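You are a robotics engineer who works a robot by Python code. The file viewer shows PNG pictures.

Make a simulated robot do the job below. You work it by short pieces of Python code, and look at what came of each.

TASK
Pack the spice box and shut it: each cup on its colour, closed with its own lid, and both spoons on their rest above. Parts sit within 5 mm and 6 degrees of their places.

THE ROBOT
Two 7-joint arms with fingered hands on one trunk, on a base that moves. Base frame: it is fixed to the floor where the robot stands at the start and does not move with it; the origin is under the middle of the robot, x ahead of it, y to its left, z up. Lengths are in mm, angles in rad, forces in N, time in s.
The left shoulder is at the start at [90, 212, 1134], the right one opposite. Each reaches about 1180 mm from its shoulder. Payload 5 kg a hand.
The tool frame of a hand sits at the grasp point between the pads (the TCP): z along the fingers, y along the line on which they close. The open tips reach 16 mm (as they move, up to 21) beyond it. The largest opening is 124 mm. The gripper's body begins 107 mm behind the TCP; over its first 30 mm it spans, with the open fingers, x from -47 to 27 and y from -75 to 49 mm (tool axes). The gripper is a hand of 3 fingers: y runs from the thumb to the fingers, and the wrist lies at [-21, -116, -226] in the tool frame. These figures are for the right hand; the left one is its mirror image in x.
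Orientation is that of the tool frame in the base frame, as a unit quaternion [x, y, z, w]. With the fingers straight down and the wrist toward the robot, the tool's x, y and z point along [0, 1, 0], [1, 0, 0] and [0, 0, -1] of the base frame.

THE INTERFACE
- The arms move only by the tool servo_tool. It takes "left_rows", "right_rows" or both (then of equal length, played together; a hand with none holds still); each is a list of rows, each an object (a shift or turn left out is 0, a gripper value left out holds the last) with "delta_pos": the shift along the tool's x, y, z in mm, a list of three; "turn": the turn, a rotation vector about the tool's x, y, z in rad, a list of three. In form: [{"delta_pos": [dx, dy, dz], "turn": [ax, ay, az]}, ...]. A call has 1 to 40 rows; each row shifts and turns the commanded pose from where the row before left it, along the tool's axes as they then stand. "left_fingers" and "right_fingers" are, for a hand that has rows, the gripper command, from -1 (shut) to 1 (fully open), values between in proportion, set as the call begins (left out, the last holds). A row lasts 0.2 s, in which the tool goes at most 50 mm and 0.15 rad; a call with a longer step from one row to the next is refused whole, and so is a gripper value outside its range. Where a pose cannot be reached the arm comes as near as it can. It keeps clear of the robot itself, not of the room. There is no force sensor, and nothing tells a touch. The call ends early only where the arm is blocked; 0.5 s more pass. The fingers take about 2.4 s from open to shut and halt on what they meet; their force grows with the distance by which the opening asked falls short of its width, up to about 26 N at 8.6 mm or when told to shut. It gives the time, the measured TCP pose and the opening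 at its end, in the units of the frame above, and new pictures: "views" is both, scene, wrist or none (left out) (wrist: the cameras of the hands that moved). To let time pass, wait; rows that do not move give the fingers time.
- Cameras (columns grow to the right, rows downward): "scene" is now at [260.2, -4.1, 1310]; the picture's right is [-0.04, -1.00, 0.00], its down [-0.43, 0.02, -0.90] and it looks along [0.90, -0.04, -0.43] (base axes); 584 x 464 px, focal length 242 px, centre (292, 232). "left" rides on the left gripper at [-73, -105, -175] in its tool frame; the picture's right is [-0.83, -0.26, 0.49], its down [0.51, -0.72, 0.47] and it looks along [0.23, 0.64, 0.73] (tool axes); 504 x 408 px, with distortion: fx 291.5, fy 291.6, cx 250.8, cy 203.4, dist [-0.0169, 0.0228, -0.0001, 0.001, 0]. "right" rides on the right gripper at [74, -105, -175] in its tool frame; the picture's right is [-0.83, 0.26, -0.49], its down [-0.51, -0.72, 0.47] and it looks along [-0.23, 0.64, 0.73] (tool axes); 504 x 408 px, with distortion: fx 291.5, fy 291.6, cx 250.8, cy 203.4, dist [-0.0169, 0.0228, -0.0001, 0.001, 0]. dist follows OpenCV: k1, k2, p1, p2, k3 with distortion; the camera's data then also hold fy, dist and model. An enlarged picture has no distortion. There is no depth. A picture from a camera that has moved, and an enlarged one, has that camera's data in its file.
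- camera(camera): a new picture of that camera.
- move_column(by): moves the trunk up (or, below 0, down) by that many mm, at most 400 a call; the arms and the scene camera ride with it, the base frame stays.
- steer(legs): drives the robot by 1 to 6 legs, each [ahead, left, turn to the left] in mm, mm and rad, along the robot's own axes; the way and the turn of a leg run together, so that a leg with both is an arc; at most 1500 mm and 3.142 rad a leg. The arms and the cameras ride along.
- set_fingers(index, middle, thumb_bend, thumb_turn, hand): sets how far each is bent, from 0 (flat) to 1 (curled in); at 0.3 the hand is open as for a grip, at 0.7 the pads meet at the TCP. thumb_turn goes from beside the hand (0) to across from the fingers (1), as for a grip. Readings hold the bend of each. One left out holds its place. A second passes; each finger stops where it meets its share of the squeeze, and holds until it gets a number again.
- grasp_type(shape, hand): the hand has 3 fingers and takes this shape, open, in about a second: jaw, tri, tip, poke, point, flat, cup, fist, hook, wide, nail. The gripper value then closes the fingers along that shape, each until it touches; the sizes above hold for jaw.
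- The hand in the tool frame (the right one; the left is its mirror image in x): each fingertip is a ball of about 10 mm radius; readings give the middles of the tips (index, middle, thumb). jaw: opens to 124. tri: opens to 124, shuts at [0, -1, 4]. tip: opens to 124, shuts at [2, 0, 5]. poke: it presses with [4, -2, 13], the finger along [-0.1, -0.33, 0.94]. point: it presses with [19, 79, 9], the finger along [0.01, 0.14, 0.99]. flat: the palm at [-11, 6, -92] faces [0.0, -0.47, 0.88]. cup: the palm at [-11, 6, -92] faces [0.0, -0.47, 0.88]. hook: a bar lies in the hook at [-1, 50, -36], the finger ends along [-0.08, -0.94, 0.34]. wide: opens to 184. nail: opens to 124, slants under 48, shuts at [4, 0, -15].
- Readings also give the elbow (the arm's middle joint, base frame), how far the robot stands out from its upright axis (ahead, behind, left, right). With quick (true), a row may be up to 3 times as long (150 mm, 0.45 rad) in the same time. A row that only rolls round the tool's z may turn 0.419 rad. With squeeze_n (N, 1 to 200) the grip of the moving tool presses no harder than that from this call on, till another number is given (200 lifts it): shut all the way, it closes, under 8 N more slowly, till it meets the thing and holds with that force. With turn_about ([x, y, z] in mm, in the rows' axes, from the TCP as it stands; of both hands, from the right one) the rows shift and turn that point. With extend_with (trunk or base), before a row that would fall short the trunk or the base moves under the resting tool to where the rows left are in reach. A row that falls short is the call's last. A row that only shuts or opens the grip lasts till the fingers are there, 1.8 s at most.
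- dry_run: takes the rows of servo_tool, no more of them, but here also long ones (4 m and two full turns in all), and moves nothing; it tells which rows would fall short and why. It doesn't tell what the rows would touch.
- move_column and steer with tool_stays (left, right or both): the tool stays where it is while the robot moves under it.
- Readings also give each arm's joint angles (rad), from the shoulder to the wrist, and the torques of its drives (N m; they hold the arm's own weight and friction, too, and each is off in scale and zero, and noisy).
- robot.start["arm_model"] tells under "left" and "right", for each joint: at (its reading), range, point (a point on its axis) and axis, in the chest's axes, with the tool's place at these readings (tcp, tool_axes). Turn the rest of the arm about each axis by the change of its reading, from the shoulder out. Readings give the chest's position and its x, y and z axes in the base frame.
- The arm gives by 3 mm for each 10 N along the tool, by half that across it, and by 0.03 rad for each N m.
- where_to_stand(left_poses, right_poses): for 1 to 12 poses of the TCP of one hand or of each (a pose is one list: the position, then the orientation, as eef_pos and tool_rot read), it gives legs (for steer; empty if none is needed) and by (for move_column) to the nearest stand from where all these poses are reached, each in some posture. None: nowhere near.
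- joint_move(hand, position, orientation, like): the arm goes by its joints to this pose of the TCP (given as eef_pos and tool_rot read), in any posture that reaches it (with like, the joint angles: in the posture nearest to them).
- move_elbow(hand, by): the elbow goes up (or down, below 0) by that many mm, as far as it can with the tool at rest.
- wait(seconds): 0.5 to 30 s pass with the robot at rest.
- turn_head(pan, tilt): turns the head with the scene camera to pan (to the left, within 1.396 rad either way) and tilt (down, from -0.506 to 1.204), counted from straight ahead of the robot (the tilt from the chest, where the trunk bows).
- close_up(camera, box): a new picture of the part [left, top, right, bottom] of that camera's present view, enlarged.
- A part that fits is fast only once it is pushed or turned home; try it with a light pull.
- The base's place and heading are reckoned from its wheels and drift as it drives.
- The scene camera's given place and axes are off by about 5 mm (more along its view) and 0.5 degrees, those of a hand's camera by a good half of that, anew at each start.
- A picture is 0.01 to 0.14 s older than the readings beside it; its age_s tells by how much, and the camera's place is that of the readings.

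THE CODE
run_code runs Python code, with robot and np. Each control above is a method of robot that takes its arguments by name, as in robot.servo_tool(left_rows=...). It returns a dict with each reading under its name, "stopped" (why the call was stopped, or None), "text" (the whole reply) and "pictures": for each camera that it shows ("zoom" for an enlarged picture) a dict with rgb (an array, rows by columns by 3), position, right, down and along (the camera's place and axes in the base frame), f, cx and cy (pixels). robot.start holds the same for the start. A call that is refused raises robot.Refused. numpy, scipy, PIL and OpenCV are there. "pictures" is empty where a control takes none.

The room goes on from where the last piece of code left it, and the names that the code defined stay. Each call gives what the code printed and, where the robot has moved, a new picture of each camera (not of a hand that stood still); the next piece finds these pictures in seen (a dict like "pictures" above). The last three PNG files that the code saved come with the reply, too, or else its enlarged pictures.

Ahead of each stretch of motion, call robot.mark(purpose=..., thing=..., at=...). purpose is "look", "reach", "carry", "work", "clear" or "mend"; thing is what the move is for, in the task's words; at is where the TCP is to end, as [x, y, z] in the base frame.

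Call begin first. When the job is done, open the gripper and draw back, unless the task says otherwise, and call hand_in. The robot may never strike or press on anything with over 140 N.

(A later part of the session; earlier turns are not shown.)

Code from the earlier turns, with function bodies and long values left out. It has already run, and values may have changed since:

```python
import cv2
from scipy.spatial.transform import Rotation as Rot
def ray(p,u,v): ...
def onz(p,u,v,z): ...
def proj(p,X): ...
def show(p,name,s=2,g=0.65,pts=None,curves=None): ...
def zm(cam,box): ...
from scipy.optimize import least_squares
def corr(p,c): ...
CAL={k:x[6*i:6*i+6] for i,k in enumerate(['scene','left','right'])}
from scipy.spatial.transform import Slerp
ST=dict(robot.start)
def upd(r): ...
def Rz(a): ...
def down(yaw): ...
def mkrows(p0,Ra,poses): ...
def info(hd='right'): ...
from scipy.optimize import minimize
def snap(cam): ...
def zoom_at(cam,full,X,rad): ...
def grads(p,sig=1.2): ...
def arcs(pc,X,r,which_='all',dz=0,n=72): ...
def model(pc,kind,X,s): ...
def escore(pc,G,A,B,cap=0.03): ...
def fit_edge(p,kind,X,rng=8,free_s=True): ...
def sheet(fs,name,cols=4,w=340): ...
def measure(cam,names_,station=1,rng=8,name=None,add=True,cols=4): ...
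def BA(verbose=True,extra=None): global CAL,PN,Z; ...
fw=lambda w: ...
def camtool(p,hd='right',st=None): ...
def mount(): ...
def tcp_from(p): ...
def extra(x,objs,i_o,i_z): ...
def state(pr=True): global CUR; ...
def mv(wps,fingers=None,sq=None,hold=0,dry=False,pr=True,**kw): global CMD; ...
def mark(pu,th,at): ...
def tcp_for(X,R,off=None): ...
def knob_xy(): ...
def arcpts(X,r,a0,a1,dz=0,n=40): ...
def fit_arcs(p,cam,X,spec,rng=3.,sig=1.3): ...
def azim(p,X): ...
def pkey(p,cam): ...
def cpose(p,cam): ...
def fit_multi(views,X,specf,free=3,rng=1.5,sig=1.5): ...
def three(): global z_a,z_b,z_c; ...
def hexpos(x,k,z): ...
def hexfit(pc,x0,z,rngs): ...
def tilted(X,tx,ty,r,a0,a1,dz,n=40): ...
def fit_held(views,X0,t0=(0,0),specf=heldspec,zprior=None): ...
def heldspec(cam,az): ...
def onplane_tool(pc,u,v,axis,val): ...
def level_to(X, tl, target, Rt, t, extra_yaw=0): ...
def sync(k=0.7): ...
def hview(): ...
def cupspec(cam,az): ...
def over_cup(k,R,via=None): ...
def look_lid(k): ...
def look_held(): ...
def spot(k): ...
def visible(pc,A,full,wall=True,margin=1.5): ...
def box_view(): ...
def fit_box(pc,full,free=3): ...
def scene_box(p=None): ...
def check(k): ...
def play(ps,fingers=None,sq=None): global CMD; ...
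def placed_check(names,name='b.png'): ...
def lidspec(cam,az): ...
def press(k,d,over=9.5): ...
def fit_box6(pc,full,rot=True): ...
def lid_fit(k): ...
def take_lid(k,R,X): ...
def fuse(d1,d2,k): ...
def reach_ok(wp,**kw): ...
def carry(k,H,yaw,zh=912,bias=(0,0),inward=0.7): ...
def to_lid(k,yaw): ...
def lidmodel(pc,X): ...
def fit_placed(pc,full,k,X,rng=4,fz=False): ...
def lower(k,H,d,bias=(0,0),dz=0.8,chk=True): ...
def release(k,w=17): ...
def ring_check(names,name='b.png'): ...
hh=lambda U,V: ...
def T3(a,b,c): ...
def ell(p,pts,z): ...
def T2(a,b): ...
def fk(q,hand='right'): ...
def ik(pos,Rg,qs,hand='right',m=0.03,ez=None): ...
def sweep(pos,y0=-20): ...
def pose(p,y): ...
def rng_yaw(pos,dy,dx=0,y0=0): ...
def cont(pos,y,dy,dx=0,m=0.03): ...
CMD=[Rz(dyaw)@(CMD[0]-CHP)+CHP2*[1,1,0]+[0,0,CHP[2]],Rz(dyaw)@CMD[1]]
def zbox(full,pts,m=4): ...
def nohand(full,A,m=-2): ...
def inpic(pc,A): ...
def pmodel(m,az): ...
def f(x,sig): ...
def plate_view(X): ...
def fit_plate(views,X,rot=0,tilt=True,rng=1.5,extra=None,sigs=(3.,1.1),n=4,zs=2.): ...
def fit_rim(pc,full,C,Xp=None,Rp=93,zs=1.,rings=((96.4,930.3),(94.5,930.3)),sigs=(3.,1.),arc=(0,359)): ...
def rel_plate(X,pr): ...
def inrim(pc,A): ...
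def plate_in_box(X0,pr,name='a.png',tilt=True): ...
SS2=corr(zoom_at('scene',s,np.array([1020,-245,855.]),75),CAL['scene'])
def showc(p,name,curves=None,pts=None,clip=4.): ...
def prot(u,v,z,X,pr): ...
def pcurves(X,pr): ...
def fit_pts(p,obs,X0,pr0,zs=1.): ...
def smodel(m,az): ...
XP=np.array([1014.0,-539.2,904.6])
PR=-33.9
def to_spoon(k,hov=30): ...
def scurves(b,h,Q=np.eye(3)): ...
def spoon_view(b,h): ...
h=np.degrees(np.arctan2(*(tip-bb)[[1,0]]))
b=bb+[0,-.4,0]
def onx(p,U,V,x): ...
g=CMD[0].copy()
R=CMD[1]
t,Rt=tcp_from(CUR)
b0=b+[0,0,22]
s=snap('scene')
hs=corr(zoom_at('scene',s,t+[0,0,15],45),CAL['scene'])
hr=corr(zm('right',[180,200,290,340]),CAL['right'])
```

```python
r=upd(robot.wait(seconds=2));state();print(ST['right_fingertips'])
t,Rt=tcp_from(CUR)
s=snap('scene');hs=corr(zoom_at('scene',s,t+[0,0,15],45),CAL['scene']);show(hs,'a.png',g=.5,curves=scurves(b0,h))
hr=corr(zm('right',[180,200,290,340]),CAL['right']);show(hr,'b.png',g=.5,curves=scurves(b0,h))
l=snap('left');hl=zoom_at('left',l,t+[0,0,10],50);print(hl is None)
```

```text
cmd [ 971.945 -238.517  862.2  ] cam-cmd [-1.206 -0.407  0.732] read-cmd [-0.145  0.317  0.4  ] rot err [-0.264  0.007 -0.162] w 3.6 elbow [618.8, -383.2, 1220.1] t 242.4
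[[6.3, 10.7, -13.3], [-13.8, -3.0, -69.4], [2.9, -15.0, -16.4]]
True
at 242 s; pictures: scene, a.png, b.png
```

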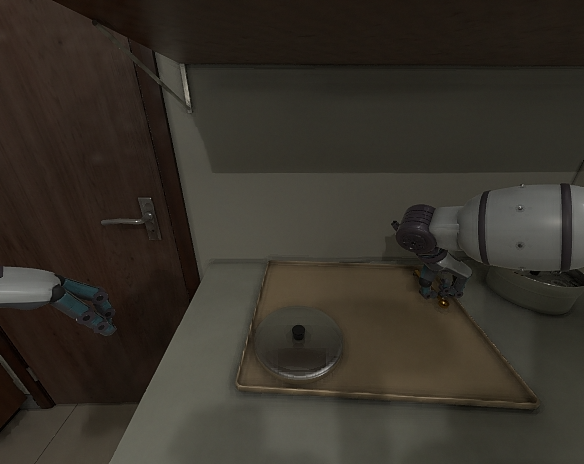

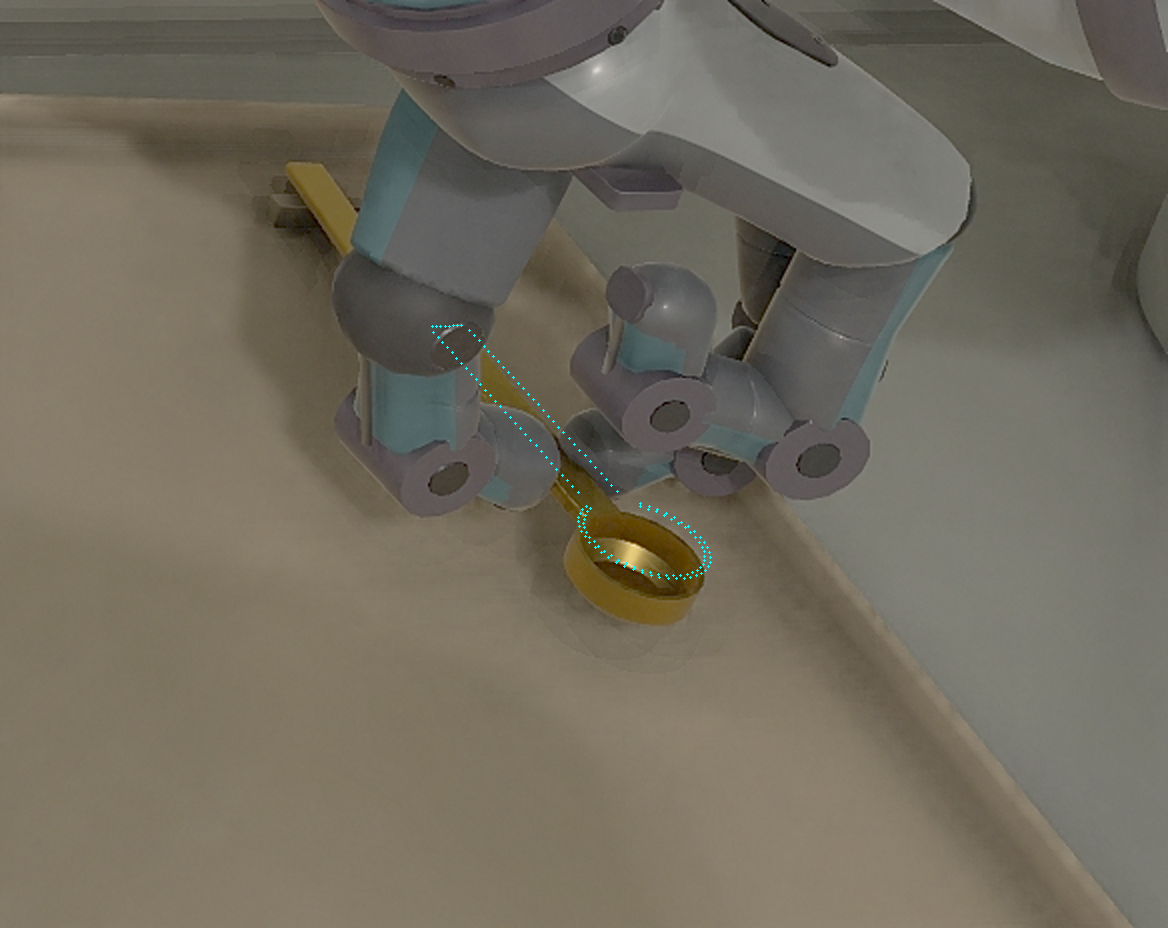

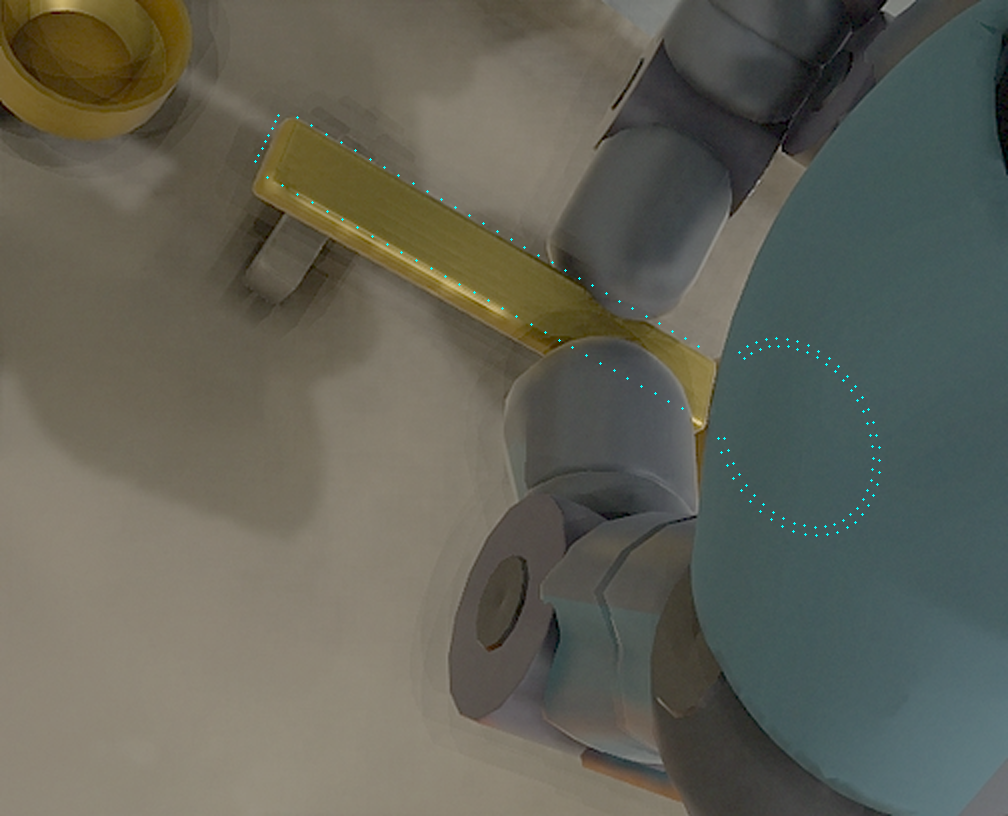

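```python
def yellow(p):
    im=p['rgb'].astype(float)+6;c=(im[...,0]+im[...,1]-2*im[...,2])/im.sum(2);return c
def sp_pts(az):
    # silhouette-free edges: bowl rim outer/inner, wall bottom facing the camera, handle top edges and end
    Ls=[arcpts([0,0,0],12.4,35,325,0,40),arcpts([0,0,0],11.5,0,350,0,40),arcpts([0,0,0],12.4,az-65,az+65,-6.4,20)]
    s=np.linspace(14,74,40);near=1 if np.sin(np.radians(az))>0 else -1
    for y,z in((-near*4.4,-.9),(near*4.5,-3.3)):
        a=np.stack([s,y+0*s,z+0*s],1);Ls.append((a,a+[.02,0,0]))
    v=np.linspace(-3.5,3.5,10);a=np.stack([75.4+0*v,v,(-3.2 if abs(az)<75 else -1)+0*v],1);Ls.append((a,a+[0,.02,0]))
    return np.vstack([a for a,b in Ls]),np.vstack([b for a,b in Ls])
def fit_spoon(views,b,Q,pri=(3,3,3,8,8,8),shift=1.0):
    # views: (picture, own shift allowed); points are used where the picture is brass nearby
    VV=[]
    for pc,sh in views:
        o=Q.T@(pc['position']-b);A,B=sp_pts(np.degrees(np.arctan2(o[1],o[0])))
        m=cv2.dilate((yellow(pc)>.42).astype(np.uint8),np.ones((9,9)));q=proj(pc,A@Q.T+b);ok=inpic(pc,A@Q.T+b)
        ok[ok]&=m[q[ok,1].astype(int),q[ok,0].astype(int)]>0
        VV.append((pc,A[ok],B[ok],{s:grads(pc,s) for s in(3.,1.2)},sh))
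    c=np.array([28,0,-2.]);n=sum(v[4] for v in VV)
    T=lambda x,A:(Rot.from_rotvec(np.radians(x[3:6])).apply(A-c)+c)@Q.T+b+x[:3]
    def f(x,sig):
        e=0;j=6
        for pc,A,B,G,sh in VV:
            d=0
            if sh: d=x[j]*pc['right']+x[j+1]*pc['down'];j+=2
            e-=escore(pc,G[sig],T(x,A)+d,T(x,B)+d)
        return e+2e-3*(np.sum((x[:6]/pri)**2)+np.sum((x[6:]/shift)**2))
    best=None;rs=np.random.RandomState(0)
    for it in range(5):
        x=np.r_[rs.randn(6)*[.5,.5,.5,2,1,1]*(it>0),np.zeros(2*n)]
        for sig in(3.,1.2):
            o=minimize(f,x,args=(sig,),method='Nelder-Mead',options=dict(initial_simplex=np.vstack([x,x+.7*np.eye(len(x))]),xatol=.02,fatol=1e-6,maxiter=3000));x=o.x
        if best is None or o.fun<best.fun: best=o
    x=best.x;Q2=Q@Rot.from_rotvec(np.radians(x[3:6])).as_matrix();out=[];j=6
    for pc,A,B,G,sh in VV:
        d=0
        if sh: d=x[j]*pc['right']+x[j+1]*pc['down'];j+=2
        out.append(T(x,A)+d)
    return T(x,np.zeros((1,3)))[0],Q2,out,x[6:]
eul=lambda Q:Rot.from_matrix(Q).as_euler('ZYX',degrees=True)
Qi=Rot.from_euler('ZYX',[h+1,-5,6],degrees=True).as_matrix()
bi=b0+[0,0,-3.7]
bs,Qs,A,sh=fit_spoon([(hr,0),(hs,1)],bi,Qi)
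print(bs,eul(Qs),sh,'in tool',Rt.T@(bs-t),Rt.T@(bs+Qs@[28,0,0]-t),Rt.T@(bs+Qs@[62.2,0,0]-t))
show(hs,'a.png',g=.5,curves=[A[1]]);show(hr,'b.png',g=.5,curves=[A[0]])
```

```text
[ 947.836 -240.032  872.382] [ 6.033 -8.864 -2.255] [-1.17   0.309] in tool [-22.903   1.18   -9.442] [  4.606  -1.742 -13.774] [ 38.205  -5.312 -19.064]
at 242 s; pictures: a.png, b.png
```

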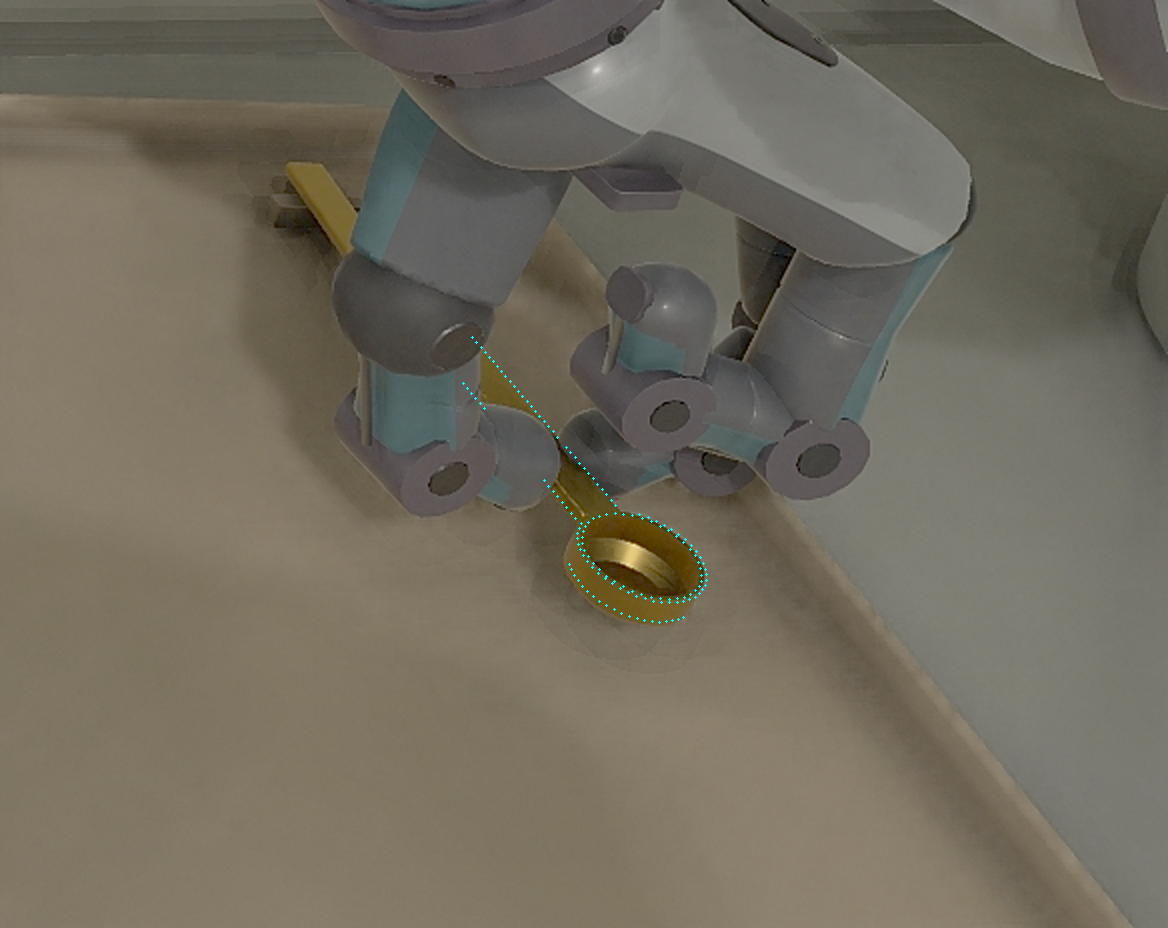

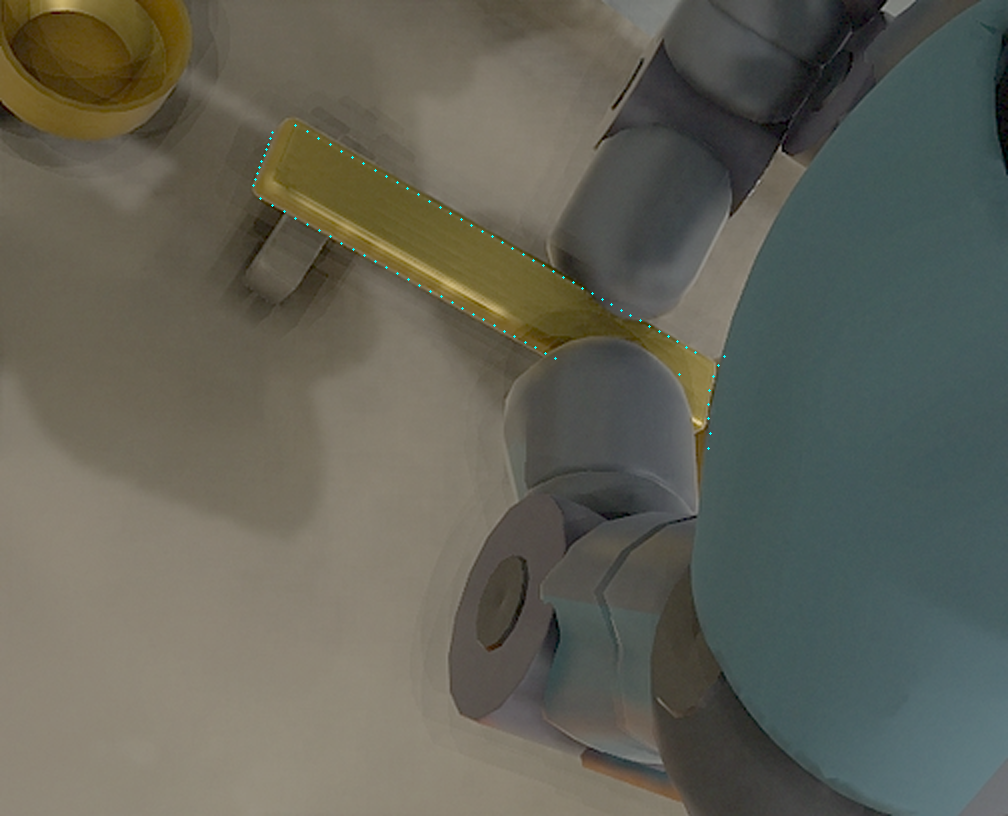

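```python
SB=Rt.T@(bs-t);SQ=Rt.T@Qs
def spoon_goal(sg,dz,pitch=3.,SBx=None,SQx=None,roll=None):
    SBx=SB if SBx is None else SBx;SQx=SQ if SQx is None else SQx
    hA=PR-6.7+(0 if sg>0 else 180)
    best=None
    for rl in np.arange(-15,15,.25):
        Q=Rot.from_euler('ZYX',[hA,pitch,rl],degrees=True).as_matrix();R=Q@SQx.T
        e=abs(R[2,1]-(0 if roll is None else -np.sin(np.radians(roll))))
        if best is None or e<best[0]: best=(e,Q,R,rl)
    _,Q,R,rl=best
    pin=prot(sg*(-30.1+28),-48*sg,10+dz,XP,PR)
    return pin-R@(SBx+SQx@[28,0,0]),R,Q
g,Rn,Qg=spoon_goal(1,30);print(g,eul(Qg),Rn)
sl=Slerp([0,1],Rot.from_matrix([CMD[1],Rn]))
a=CMD[0]+[0,-40,88];b_=g+[0,20,28]
wp=[(a,sl(.2).as_matrix()),(b_,sl(.95).as_matrix()),(g,Rn)]
assert reach_ok(wp+[(g-[0,0,20],Rn)],step=24,blend=30,astep=.09)
mark('carry','near spoon',g-[0,0,16])
mv(wp,step=24,blend=30,astep=.09);print(ST['right_fingertips'],ST['right_joint angles'],ST['stands out'])
def cradle_views(names=('a.png','b.png')):
    t,Rt=tcp_from(CUR);bs=t+Rt@SB;Qs=Rt@SQ
    s=snap('scene');hs=corr(zoom_at('scene',s,t+[0,0,0],45),CAL['scene'])
    hr=corr(zm('right',[165,195,290,345]),CAL['right'])
    showc(hs,names[0],pcurves(XP,PR)+[sp_pts(140)[0]@Qs.T+bs],clip=2.5);showc(hr,names[1],pcurves(XP,PR)+[sp_pts(50)[0]@Qs.T+bs],clip=2.5)
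    return t,Rt,hs,hr
t,Rt,hs,hr=cradle_views()
```

```text
[ 974.843 -570.13   932.081] [-40.6    3.    -0.75] [[ 0.672 -0.727 -0.143]
 [-0.711 -0.687  0.15 ]
 [-0.207  0.    -0.978]]
cmd [ 974.843 -570.13   932.081] cam-cmd [-3.289  0.186  1.062] read-cmd [-0.943  0.03   2.019] rot err [-0.133 -0.15   0.113] w 3.6 elbow [669.0, -343.5, 1206.1] t 246.7
[[6.3, 10.7, -13.3], [-13.8, -3.0, -69.4], [2.9, -15.0, -16.4]] [-0.719, 2.363, 0.78, 0.583, 1.686, -1.878, 1.955] [931.0, 289.0, 774.0, 825.0]
at 247 s; pictures: scene, right, a.png, b.png
```

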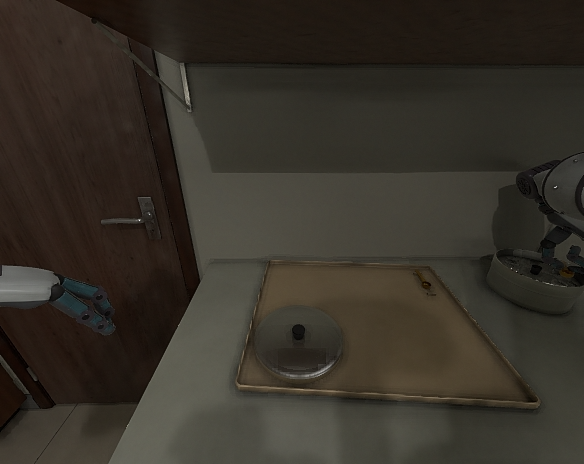

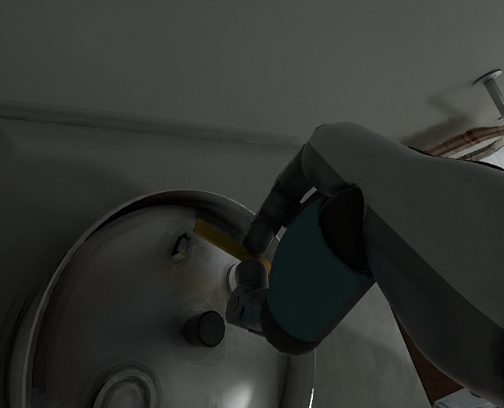

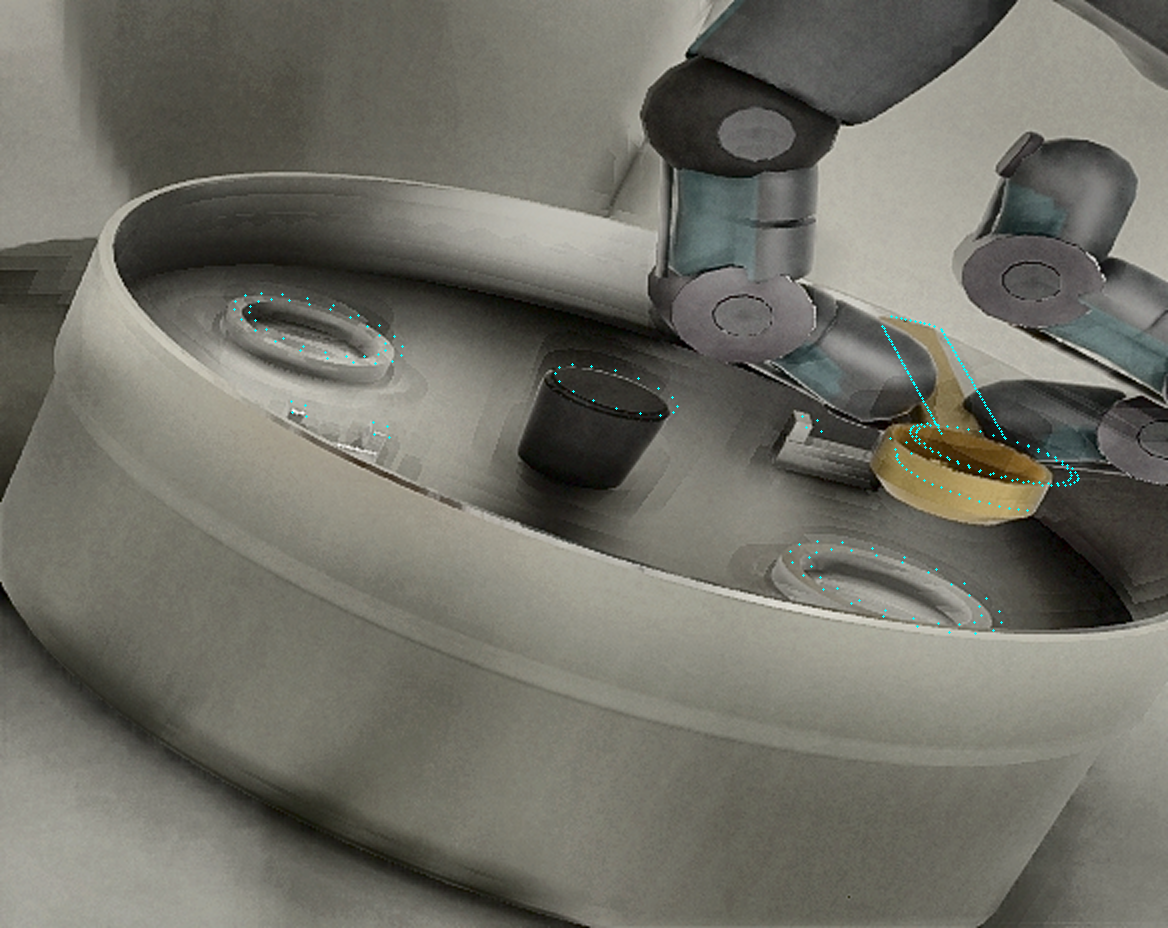

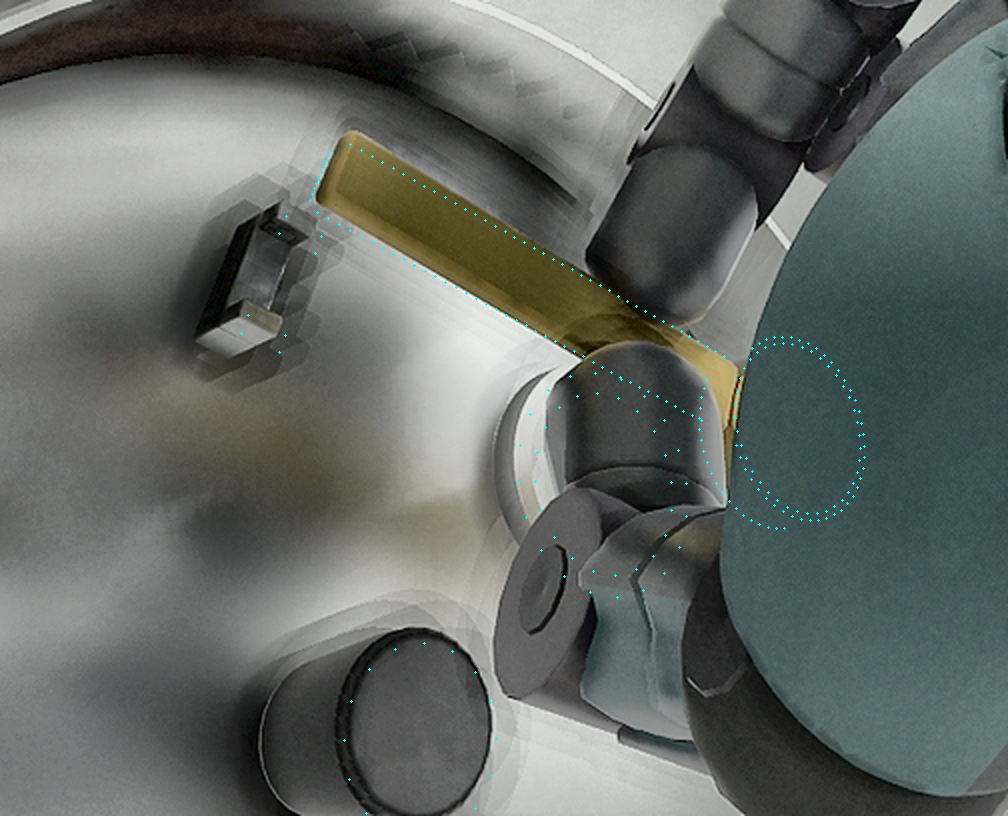

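```python
def plate_pts(X,pr,az):
    Ls=[arcpts(np.array(X),10.5,0,350,21.2,36)]
    for sg in(1,-1):
        c=prot(-30.1*sg,-48*sg,0,X,pr);Ls+=[arcpts(c,16.5,0,350,5,36),arcpts(c,13.4,0,350,5,36)]
    return Ls
hw=corr(zm('right',[80,200,290,408]),CAL['right']);showc(hw,'a.png',clip=2.5)
hn=corr(zm('right',[160,210,235,275]),CAL['right']);showc(hn,'b.png',clip=2.)
s=snap('scene');sz=corr(zm('scene',[515,245,584,300]),CAL['scene']);showc(sz,'c.png',clip=2.)
```

```text
at 247 s; pictures: a.png, b.png, c.png
```

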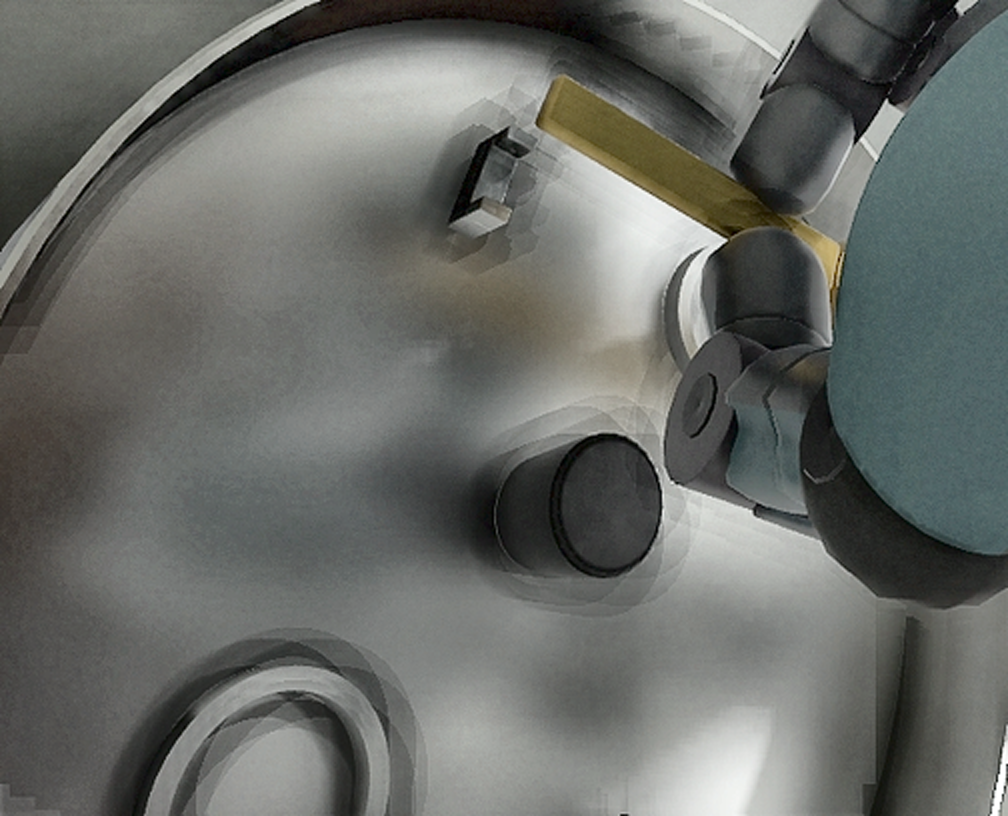

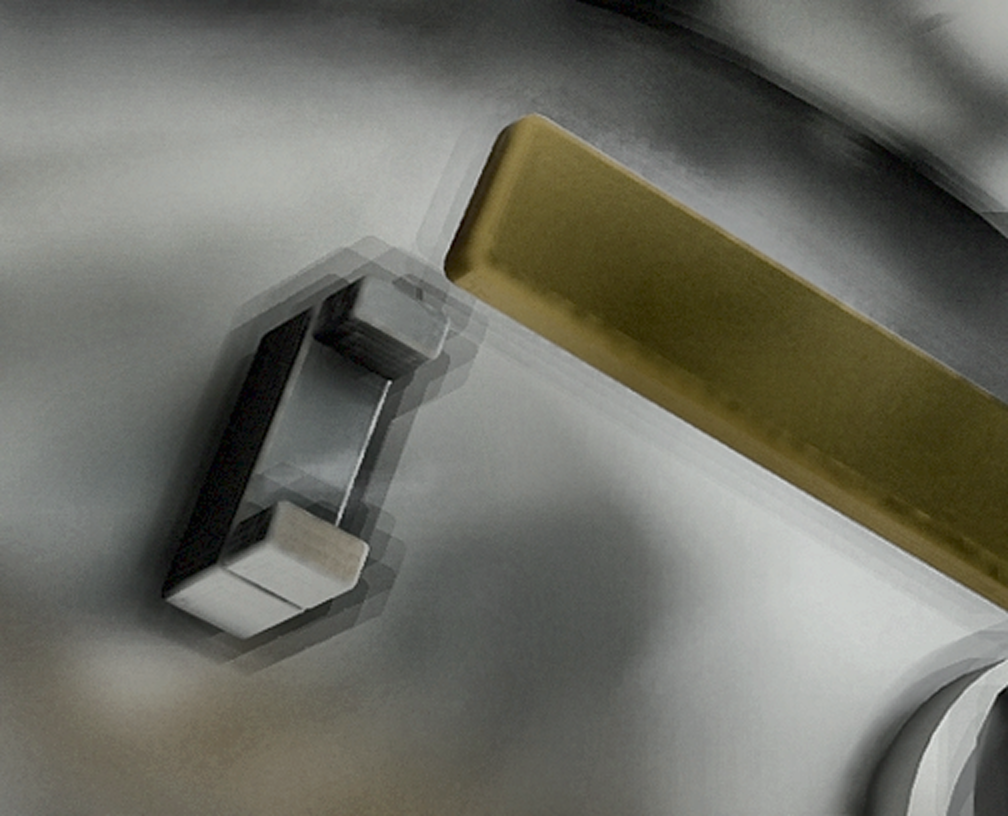

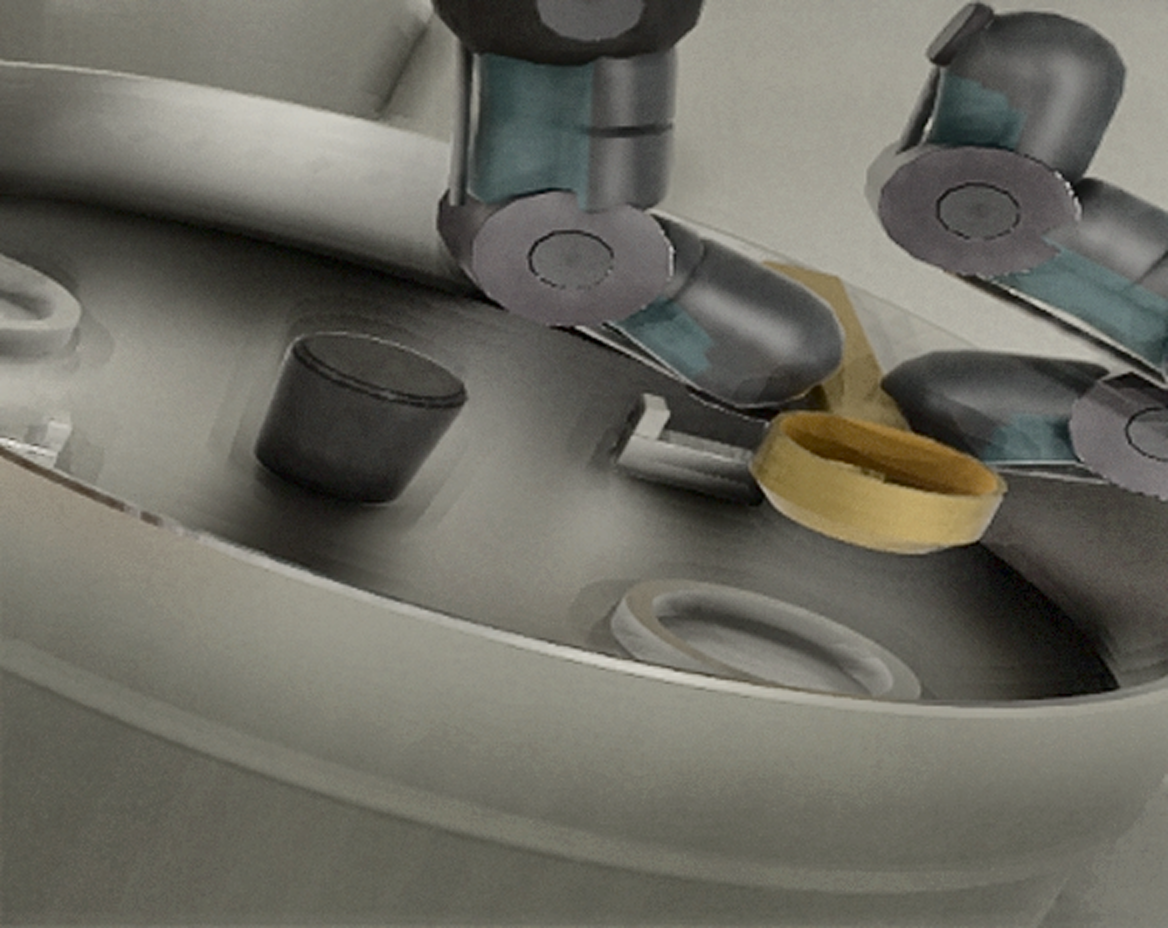

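```python
def reg(ptsobs,circobs,zs=1.2,ps=3.,rs=1.):
    # plate pose as this camera sees it; ptsobs: (pic,(u,v,z),(U,V)); circobs: (pic,(u,v,z),r,[(U,V)..])
    def f(x):
        e=[]
        for p,m,o in ptsobs:
            W=prot(*m,x[:3],x[3]);o_,d_=ray(p,*hh(*o));v=W-o_;v=v-d_*(v@d_)/(d_@d_);e+=[v@p['right'],v@p['down']]
        for p,m,r,os in circobs:
            W=prot(*m,x[:3],x[3]);e+=[.7*(np.linalg.norm(onz(p,*hh(*o),W[2])[:2]-W[:2])-r) for o in os]
        return np.r_[np.array(e)/.3,(x[:2]-XP[:2])/ps,(x[2]-XP[2])/zs,(x[3]-PR)/rs]
    o=least_squares(f,np.r_[XP,PR]);print('plate',o.x,np.round(o.fun[:-4]*.3,1));return o.x
def toplate(p,x):
    # the picture with its camera moved so that the plate lies at XP,PR
    q=dict(p);Q=Rz(PR-x[3]);q['position']=Q@(p['position']-x[:3])+XP
    for k in('right','down','along'): q[k]=Q@p[k]
    return q
xh=reg([(hn,(32.1,-55.5,11),(400,316)),(hn,(32.1,-40.5,11),(318,545)),(hn,(35.1,-39.2,0),(165,596)),(hn,(29.1,-39.2,0),(246,638)),(hw,(0,0,21.2),(606,505))],
  [(hw,(-30.1,-48,5),16.5,[(697,251),(679,300),(692,352)]),(hw,(30.1,48,5),16.5,[(290,665),(350,685),(385,760),(200,715),(150,800)]),(hw,(30.1,48,5),13.4,[(295,692),(345,722),(367,790),(210,740),(170,812)])])
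xs=reg([(sz,(0,0,21.2),(379,368)),(sz,(-30.1,-48,5),(770,643)),(sz,(32.1,-40.5,11),(654,400)),(hs,(30.1,48,5),(310,331))],[])
def inplate(P): return Rz(-(PR-6.7))@(np.array(P)-XP)
def solve_spoon(pts,lines,b0,Q0,pri=(3,3,3,6,4,4)):
    c=np.array([28,0,-2.]);T=lambda x,A:(Rot.from_rotvec(np.radians(x[3:6])).apply(np.array(A,float)-c)+c)@Q0.T+b0+x[:3]
    def f(x):
        e=[]
        for p,m,o in pts:
            o_,d_=ray(p,*hh(*o));v=T(x,m)-o_;v=v-d_*(v@d_)/(d_@d_);e+=[v@p['right'],v@p['down']]
        for p,(y,z),o in lines:
            o_,d_=ray(p,*hh(*o));a=T(x,[0,y,z]);n=np.cross(T(x,[1,y,z])-a,d_);e.append((a-o_)@n/np.linalg.norm(n))
        return np.r_[np.array(e)/.3,x/pri]
    o=least_squares(f,np.zeros(6));x=o.x;print('res',np.round(o.fun[:-6]*.3,1))
    b=T(x,[0,0,0]);Q=Q0@Rot.from_rotvec(np.radians(x[3:6])).as_matrix()
    print('bowl',inplate(b),'pinch',inplate(b+Q@[28,0,0]),'notch',inplate(b+Q@[62.2,0,0]),'eul',eul(Rz(-(PR-6.7))@Q));return b,Q
hn2,hr2,sz2=toplate(hn,xh),toplate(hr,xh),toplate(sz,xs)
Qd=Rz(PR-xh[3]);t2=Qd@(t-xh[:3])+XP;Rt2=Qd@Rt
bs,Qs=solve_spoon([(sz2,(0,0,0),(888,456)),(sz2,(75.2,0,-.8),(801,268)),(hn2,(75,-4.2,-.9),(533,117)),(hn2,(75.2,4.3,-3.3),(447,274)),(hr2,(12.6,-4.2,-.9),(740,372))],
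  [(hn2,(-4.4,-.9),(1008,402)),(hn2,(4.5,-3.3),(1008,612))],t2+Rt2@SB,Rt2@SQ)
print('SB',Rt2.T@(bs-t2),SB,eul(SQ.T@Rt2.T@Qs))
showc(sz2,'a.png',pcurves(XP,PR)+[sp_pts(170)[0]@Qs.T+bs],clip=2.);showc(hr2,'b.png',pcurves(XP,PR)+[sp_pts(50)[0]@Qs.T+bs],clip=2.)
```

```text
plate [1014.079 -541.018  905.473  -33.206] [-0.3  0.2 -0.4  0.2 -0.1 -0.1  0.4  0.   0.7 -0.3  0.3  0.1 -0.5  0.3  0.  -0.3 -0.2 -0.4  0.1 -0.4 -0.1 -0.4 -0.2]
plate [1014.118 -537.77   904.295  -32.678] [ 0.2 -0.4  0.6 -0.7 -0.4  1.5 -0.3 -0.4]
res [-0.2 -0.1 -0.4  0.1  0.2  0.2  0.2 -0.3 -0.2 -0.2  0.3 -0.4]
bowl [-35.119 -46.509  42.06 ] pinch [ -7.17  -47.761  40.941] notch [ 26.969 -49.29   39.574] eul [-2.564  2.291 -5.32 ]
SB [-23.742  -0.529  -9.755] [-22.903   1.18   -9.442] [-1.989 -0.481 -4.47 ]
at 247 s; pictures: a.png, b.png
```

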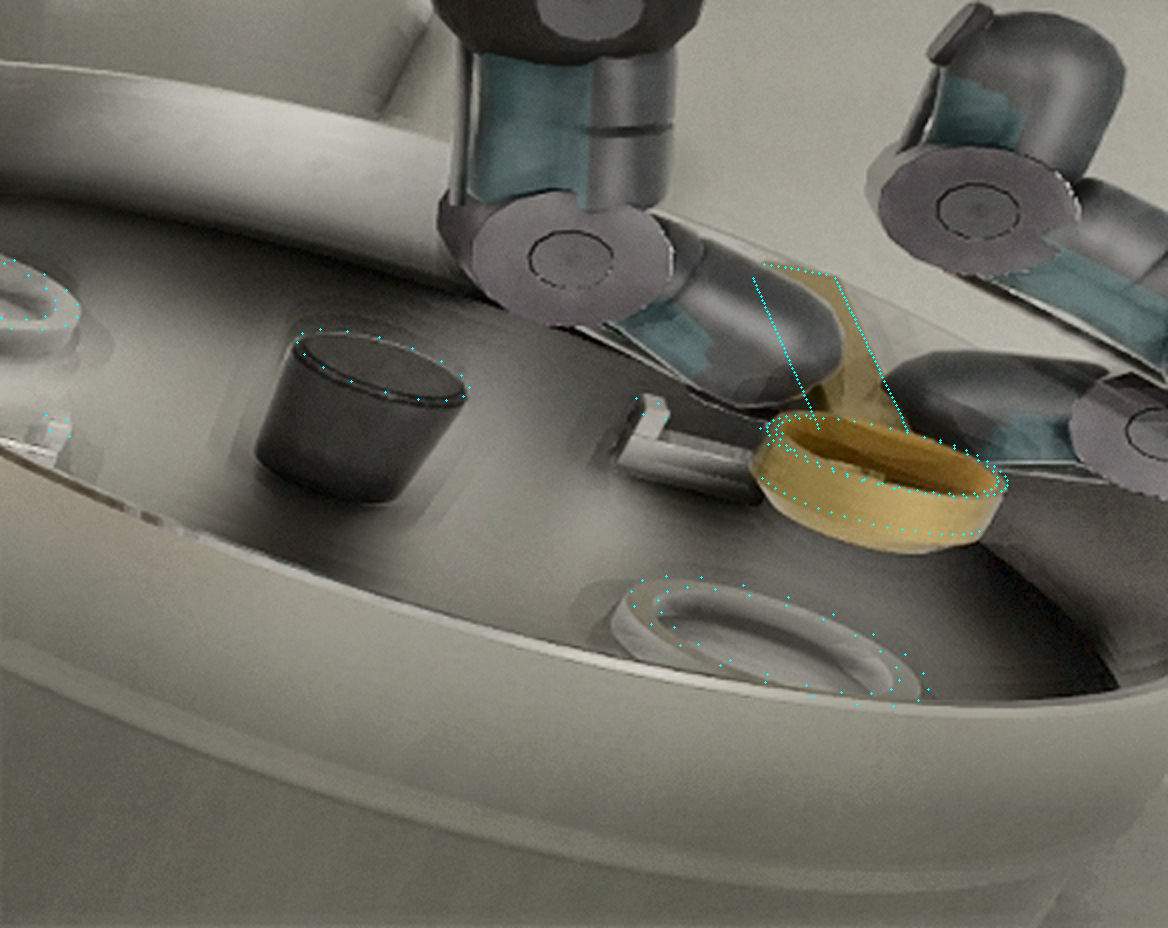

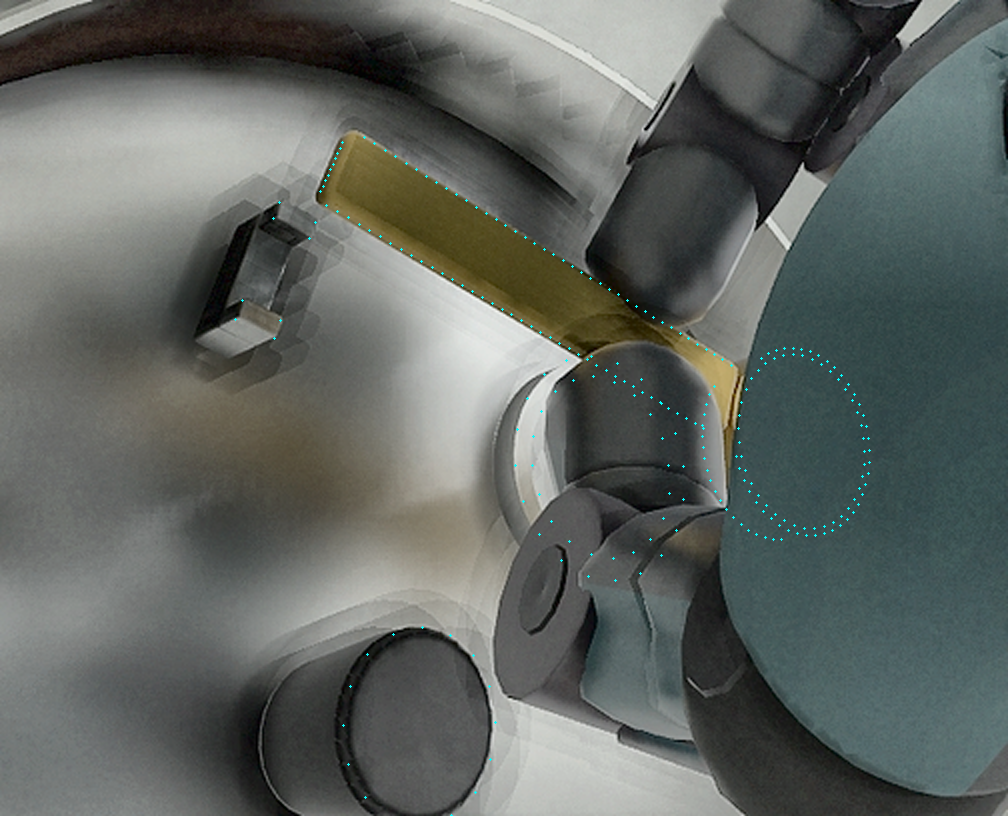

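```python
def hubfit(pa,oa,pb_,ob,ax,w):
    def f(c):
        e=[]
        for p,o,s in((pa,oa,-1),(pb_,ob,1)):
            o_,d_=ray(p,*hh(*o));v=c+s*w/2*ax-o_;v=v-d_*(v@d_)/(d_@d_);e+=[v@p['right'],v@p['down']]
        return e
    o=least_squares(f,t2);return o.x,np.round(o.fun,1)
for w in(23,25,27):
    c,e=hubfit(sz2,(571,259),hr2,(543,588),Rt2[:,0],w);print(w,'thumb hub',inplate(c),Rt2.T@(c-t2),e)
cT,_=hubfit(sz2,(571,259),hr2,(543,588),Rt2[:,0],25)
cI,e=hubfit(sz2,(1162,430),hr2,(654,115),Rt2[:,0],22);print('index hub',inplate(cI),Rt2.T@(cI-t2),e)
o_,d_=ray(sz2,*hh(571,259));D=np.linalg.norm(cT-o_)
def ang(p,a,b):
    d1=ray(p,*hh(*a))[1];d2=ray(p,*hh(*b))[1];return np.arccos(d1@d2/np.linalg.norm(d1)/np.linalg.norm(d2))
print('hub dia',D*ang(sz2,(474,250),(674,268)))
print('tips',[inplate(t2+Rt2@np.array(v)) for v in ST['right_fingertips']])
```

```text
23 thumb hub [-5.138 -9.693 51.369] [ -0.611 -40.538 -24.08 ] [-1.2  0.   0.4 -0.8]
25 thumb hub [-5.877 -9.417 51.891] [ -1.468 -40.729 -24.435] [-1.2  0.   0.4 -0.7]
27 thumb hub [-6.617 -9.14  52.413] [ -2.325 -40.919 -24.79 ] [-1.1  0.   0.4 -0.7]
index hub [ -8.671 -76.424  47.074] [  4.314  26.158 -20.72 ] [-0.6  0.1  0.2 -0.3]
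hub dia 22.11789162932402
tips [array([ -6.47 , -61.118,  39.406]), array([-13.087, -46.564,  98.426]), array([ -6.204, -35.278,  43.134])]
at 247 s; pictures: none, as the robot has not moved
```

```python
def align(bs,Qs,t2,Rt2,sg,dz,pitch,roll,dv=0.,du=0.):
    hA=PR-6.7+(0 if sg>0 else 180)
    Qg=Rot.from_euler('ZYX',[hA,pitch,roll],degrees=True).as_matrix();D=Qg@Qs.T
    pin=bs+Qs@[28,0,0];off=Rt2.T@(pin-t2)
    goal=prot(sg*(-30.1+28*np.cos(np.radians(pitch))+du),sg*(-48+dv),10+dz,XP,PR)
    Rn=D@CMD[1];return CMD[0]+CMD[1]@off+(goal-pin)-Rn@off,Rn
SB=Rt2.T@(bs-t2);SQ=Rt2.T@Qs
g,Rn=align(bs,Qs,t2,Rt2,1,11.5,4,0)
wp=[(g+[0,0,13],Rn),(g,Rn)]
assert reach_ok(wp,step=5,blend=3,astep=.04)
mark('carry','near spoon',g)
mv(wp,step=5,blend=3,astep=.04);print(ST['right_fingertips'],ST['right_joint angles'],ST['right_joint torques'])
t,Rt=tcp_from(CUR)
hw=corr(zm('right',[80,200,290,408]),CAL['right']);showc(hw,'a.png',clip=2.5)
hn=corr(zm('right',[170,205,275,295]),CAL['right']);showc(hn,'b.png',clip=2.)
s=snap('scene');sz=corr(zm('scene',[515,245,584,300]),CAL['scene']);showc(sz,'c.png',clip=2.)
```

```text
cmd [ 978.866 -572.637  912.715] cam-cmd [-0.565  0.792  3.902] read-cmd [0.534 0.937 4.785] rot err [-0.376  0.019  0.057] w 3.2 elbow [668.1, -340.4, 1195.4] t 248.4
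[[6.5, 9.5, -14.3], [-13.8, -3.0, -69.4], [2.9, -15.0, -16.4]] [-0.763, 2.361, 0.817, 0.522, 1.728, -1.84, 1.861] [38.25, 6.43, 7.33, -6.92, -0.96, -0.51, 0.59]
at 248 s; pictures: scene, right, a.png, b.png, c.png
```

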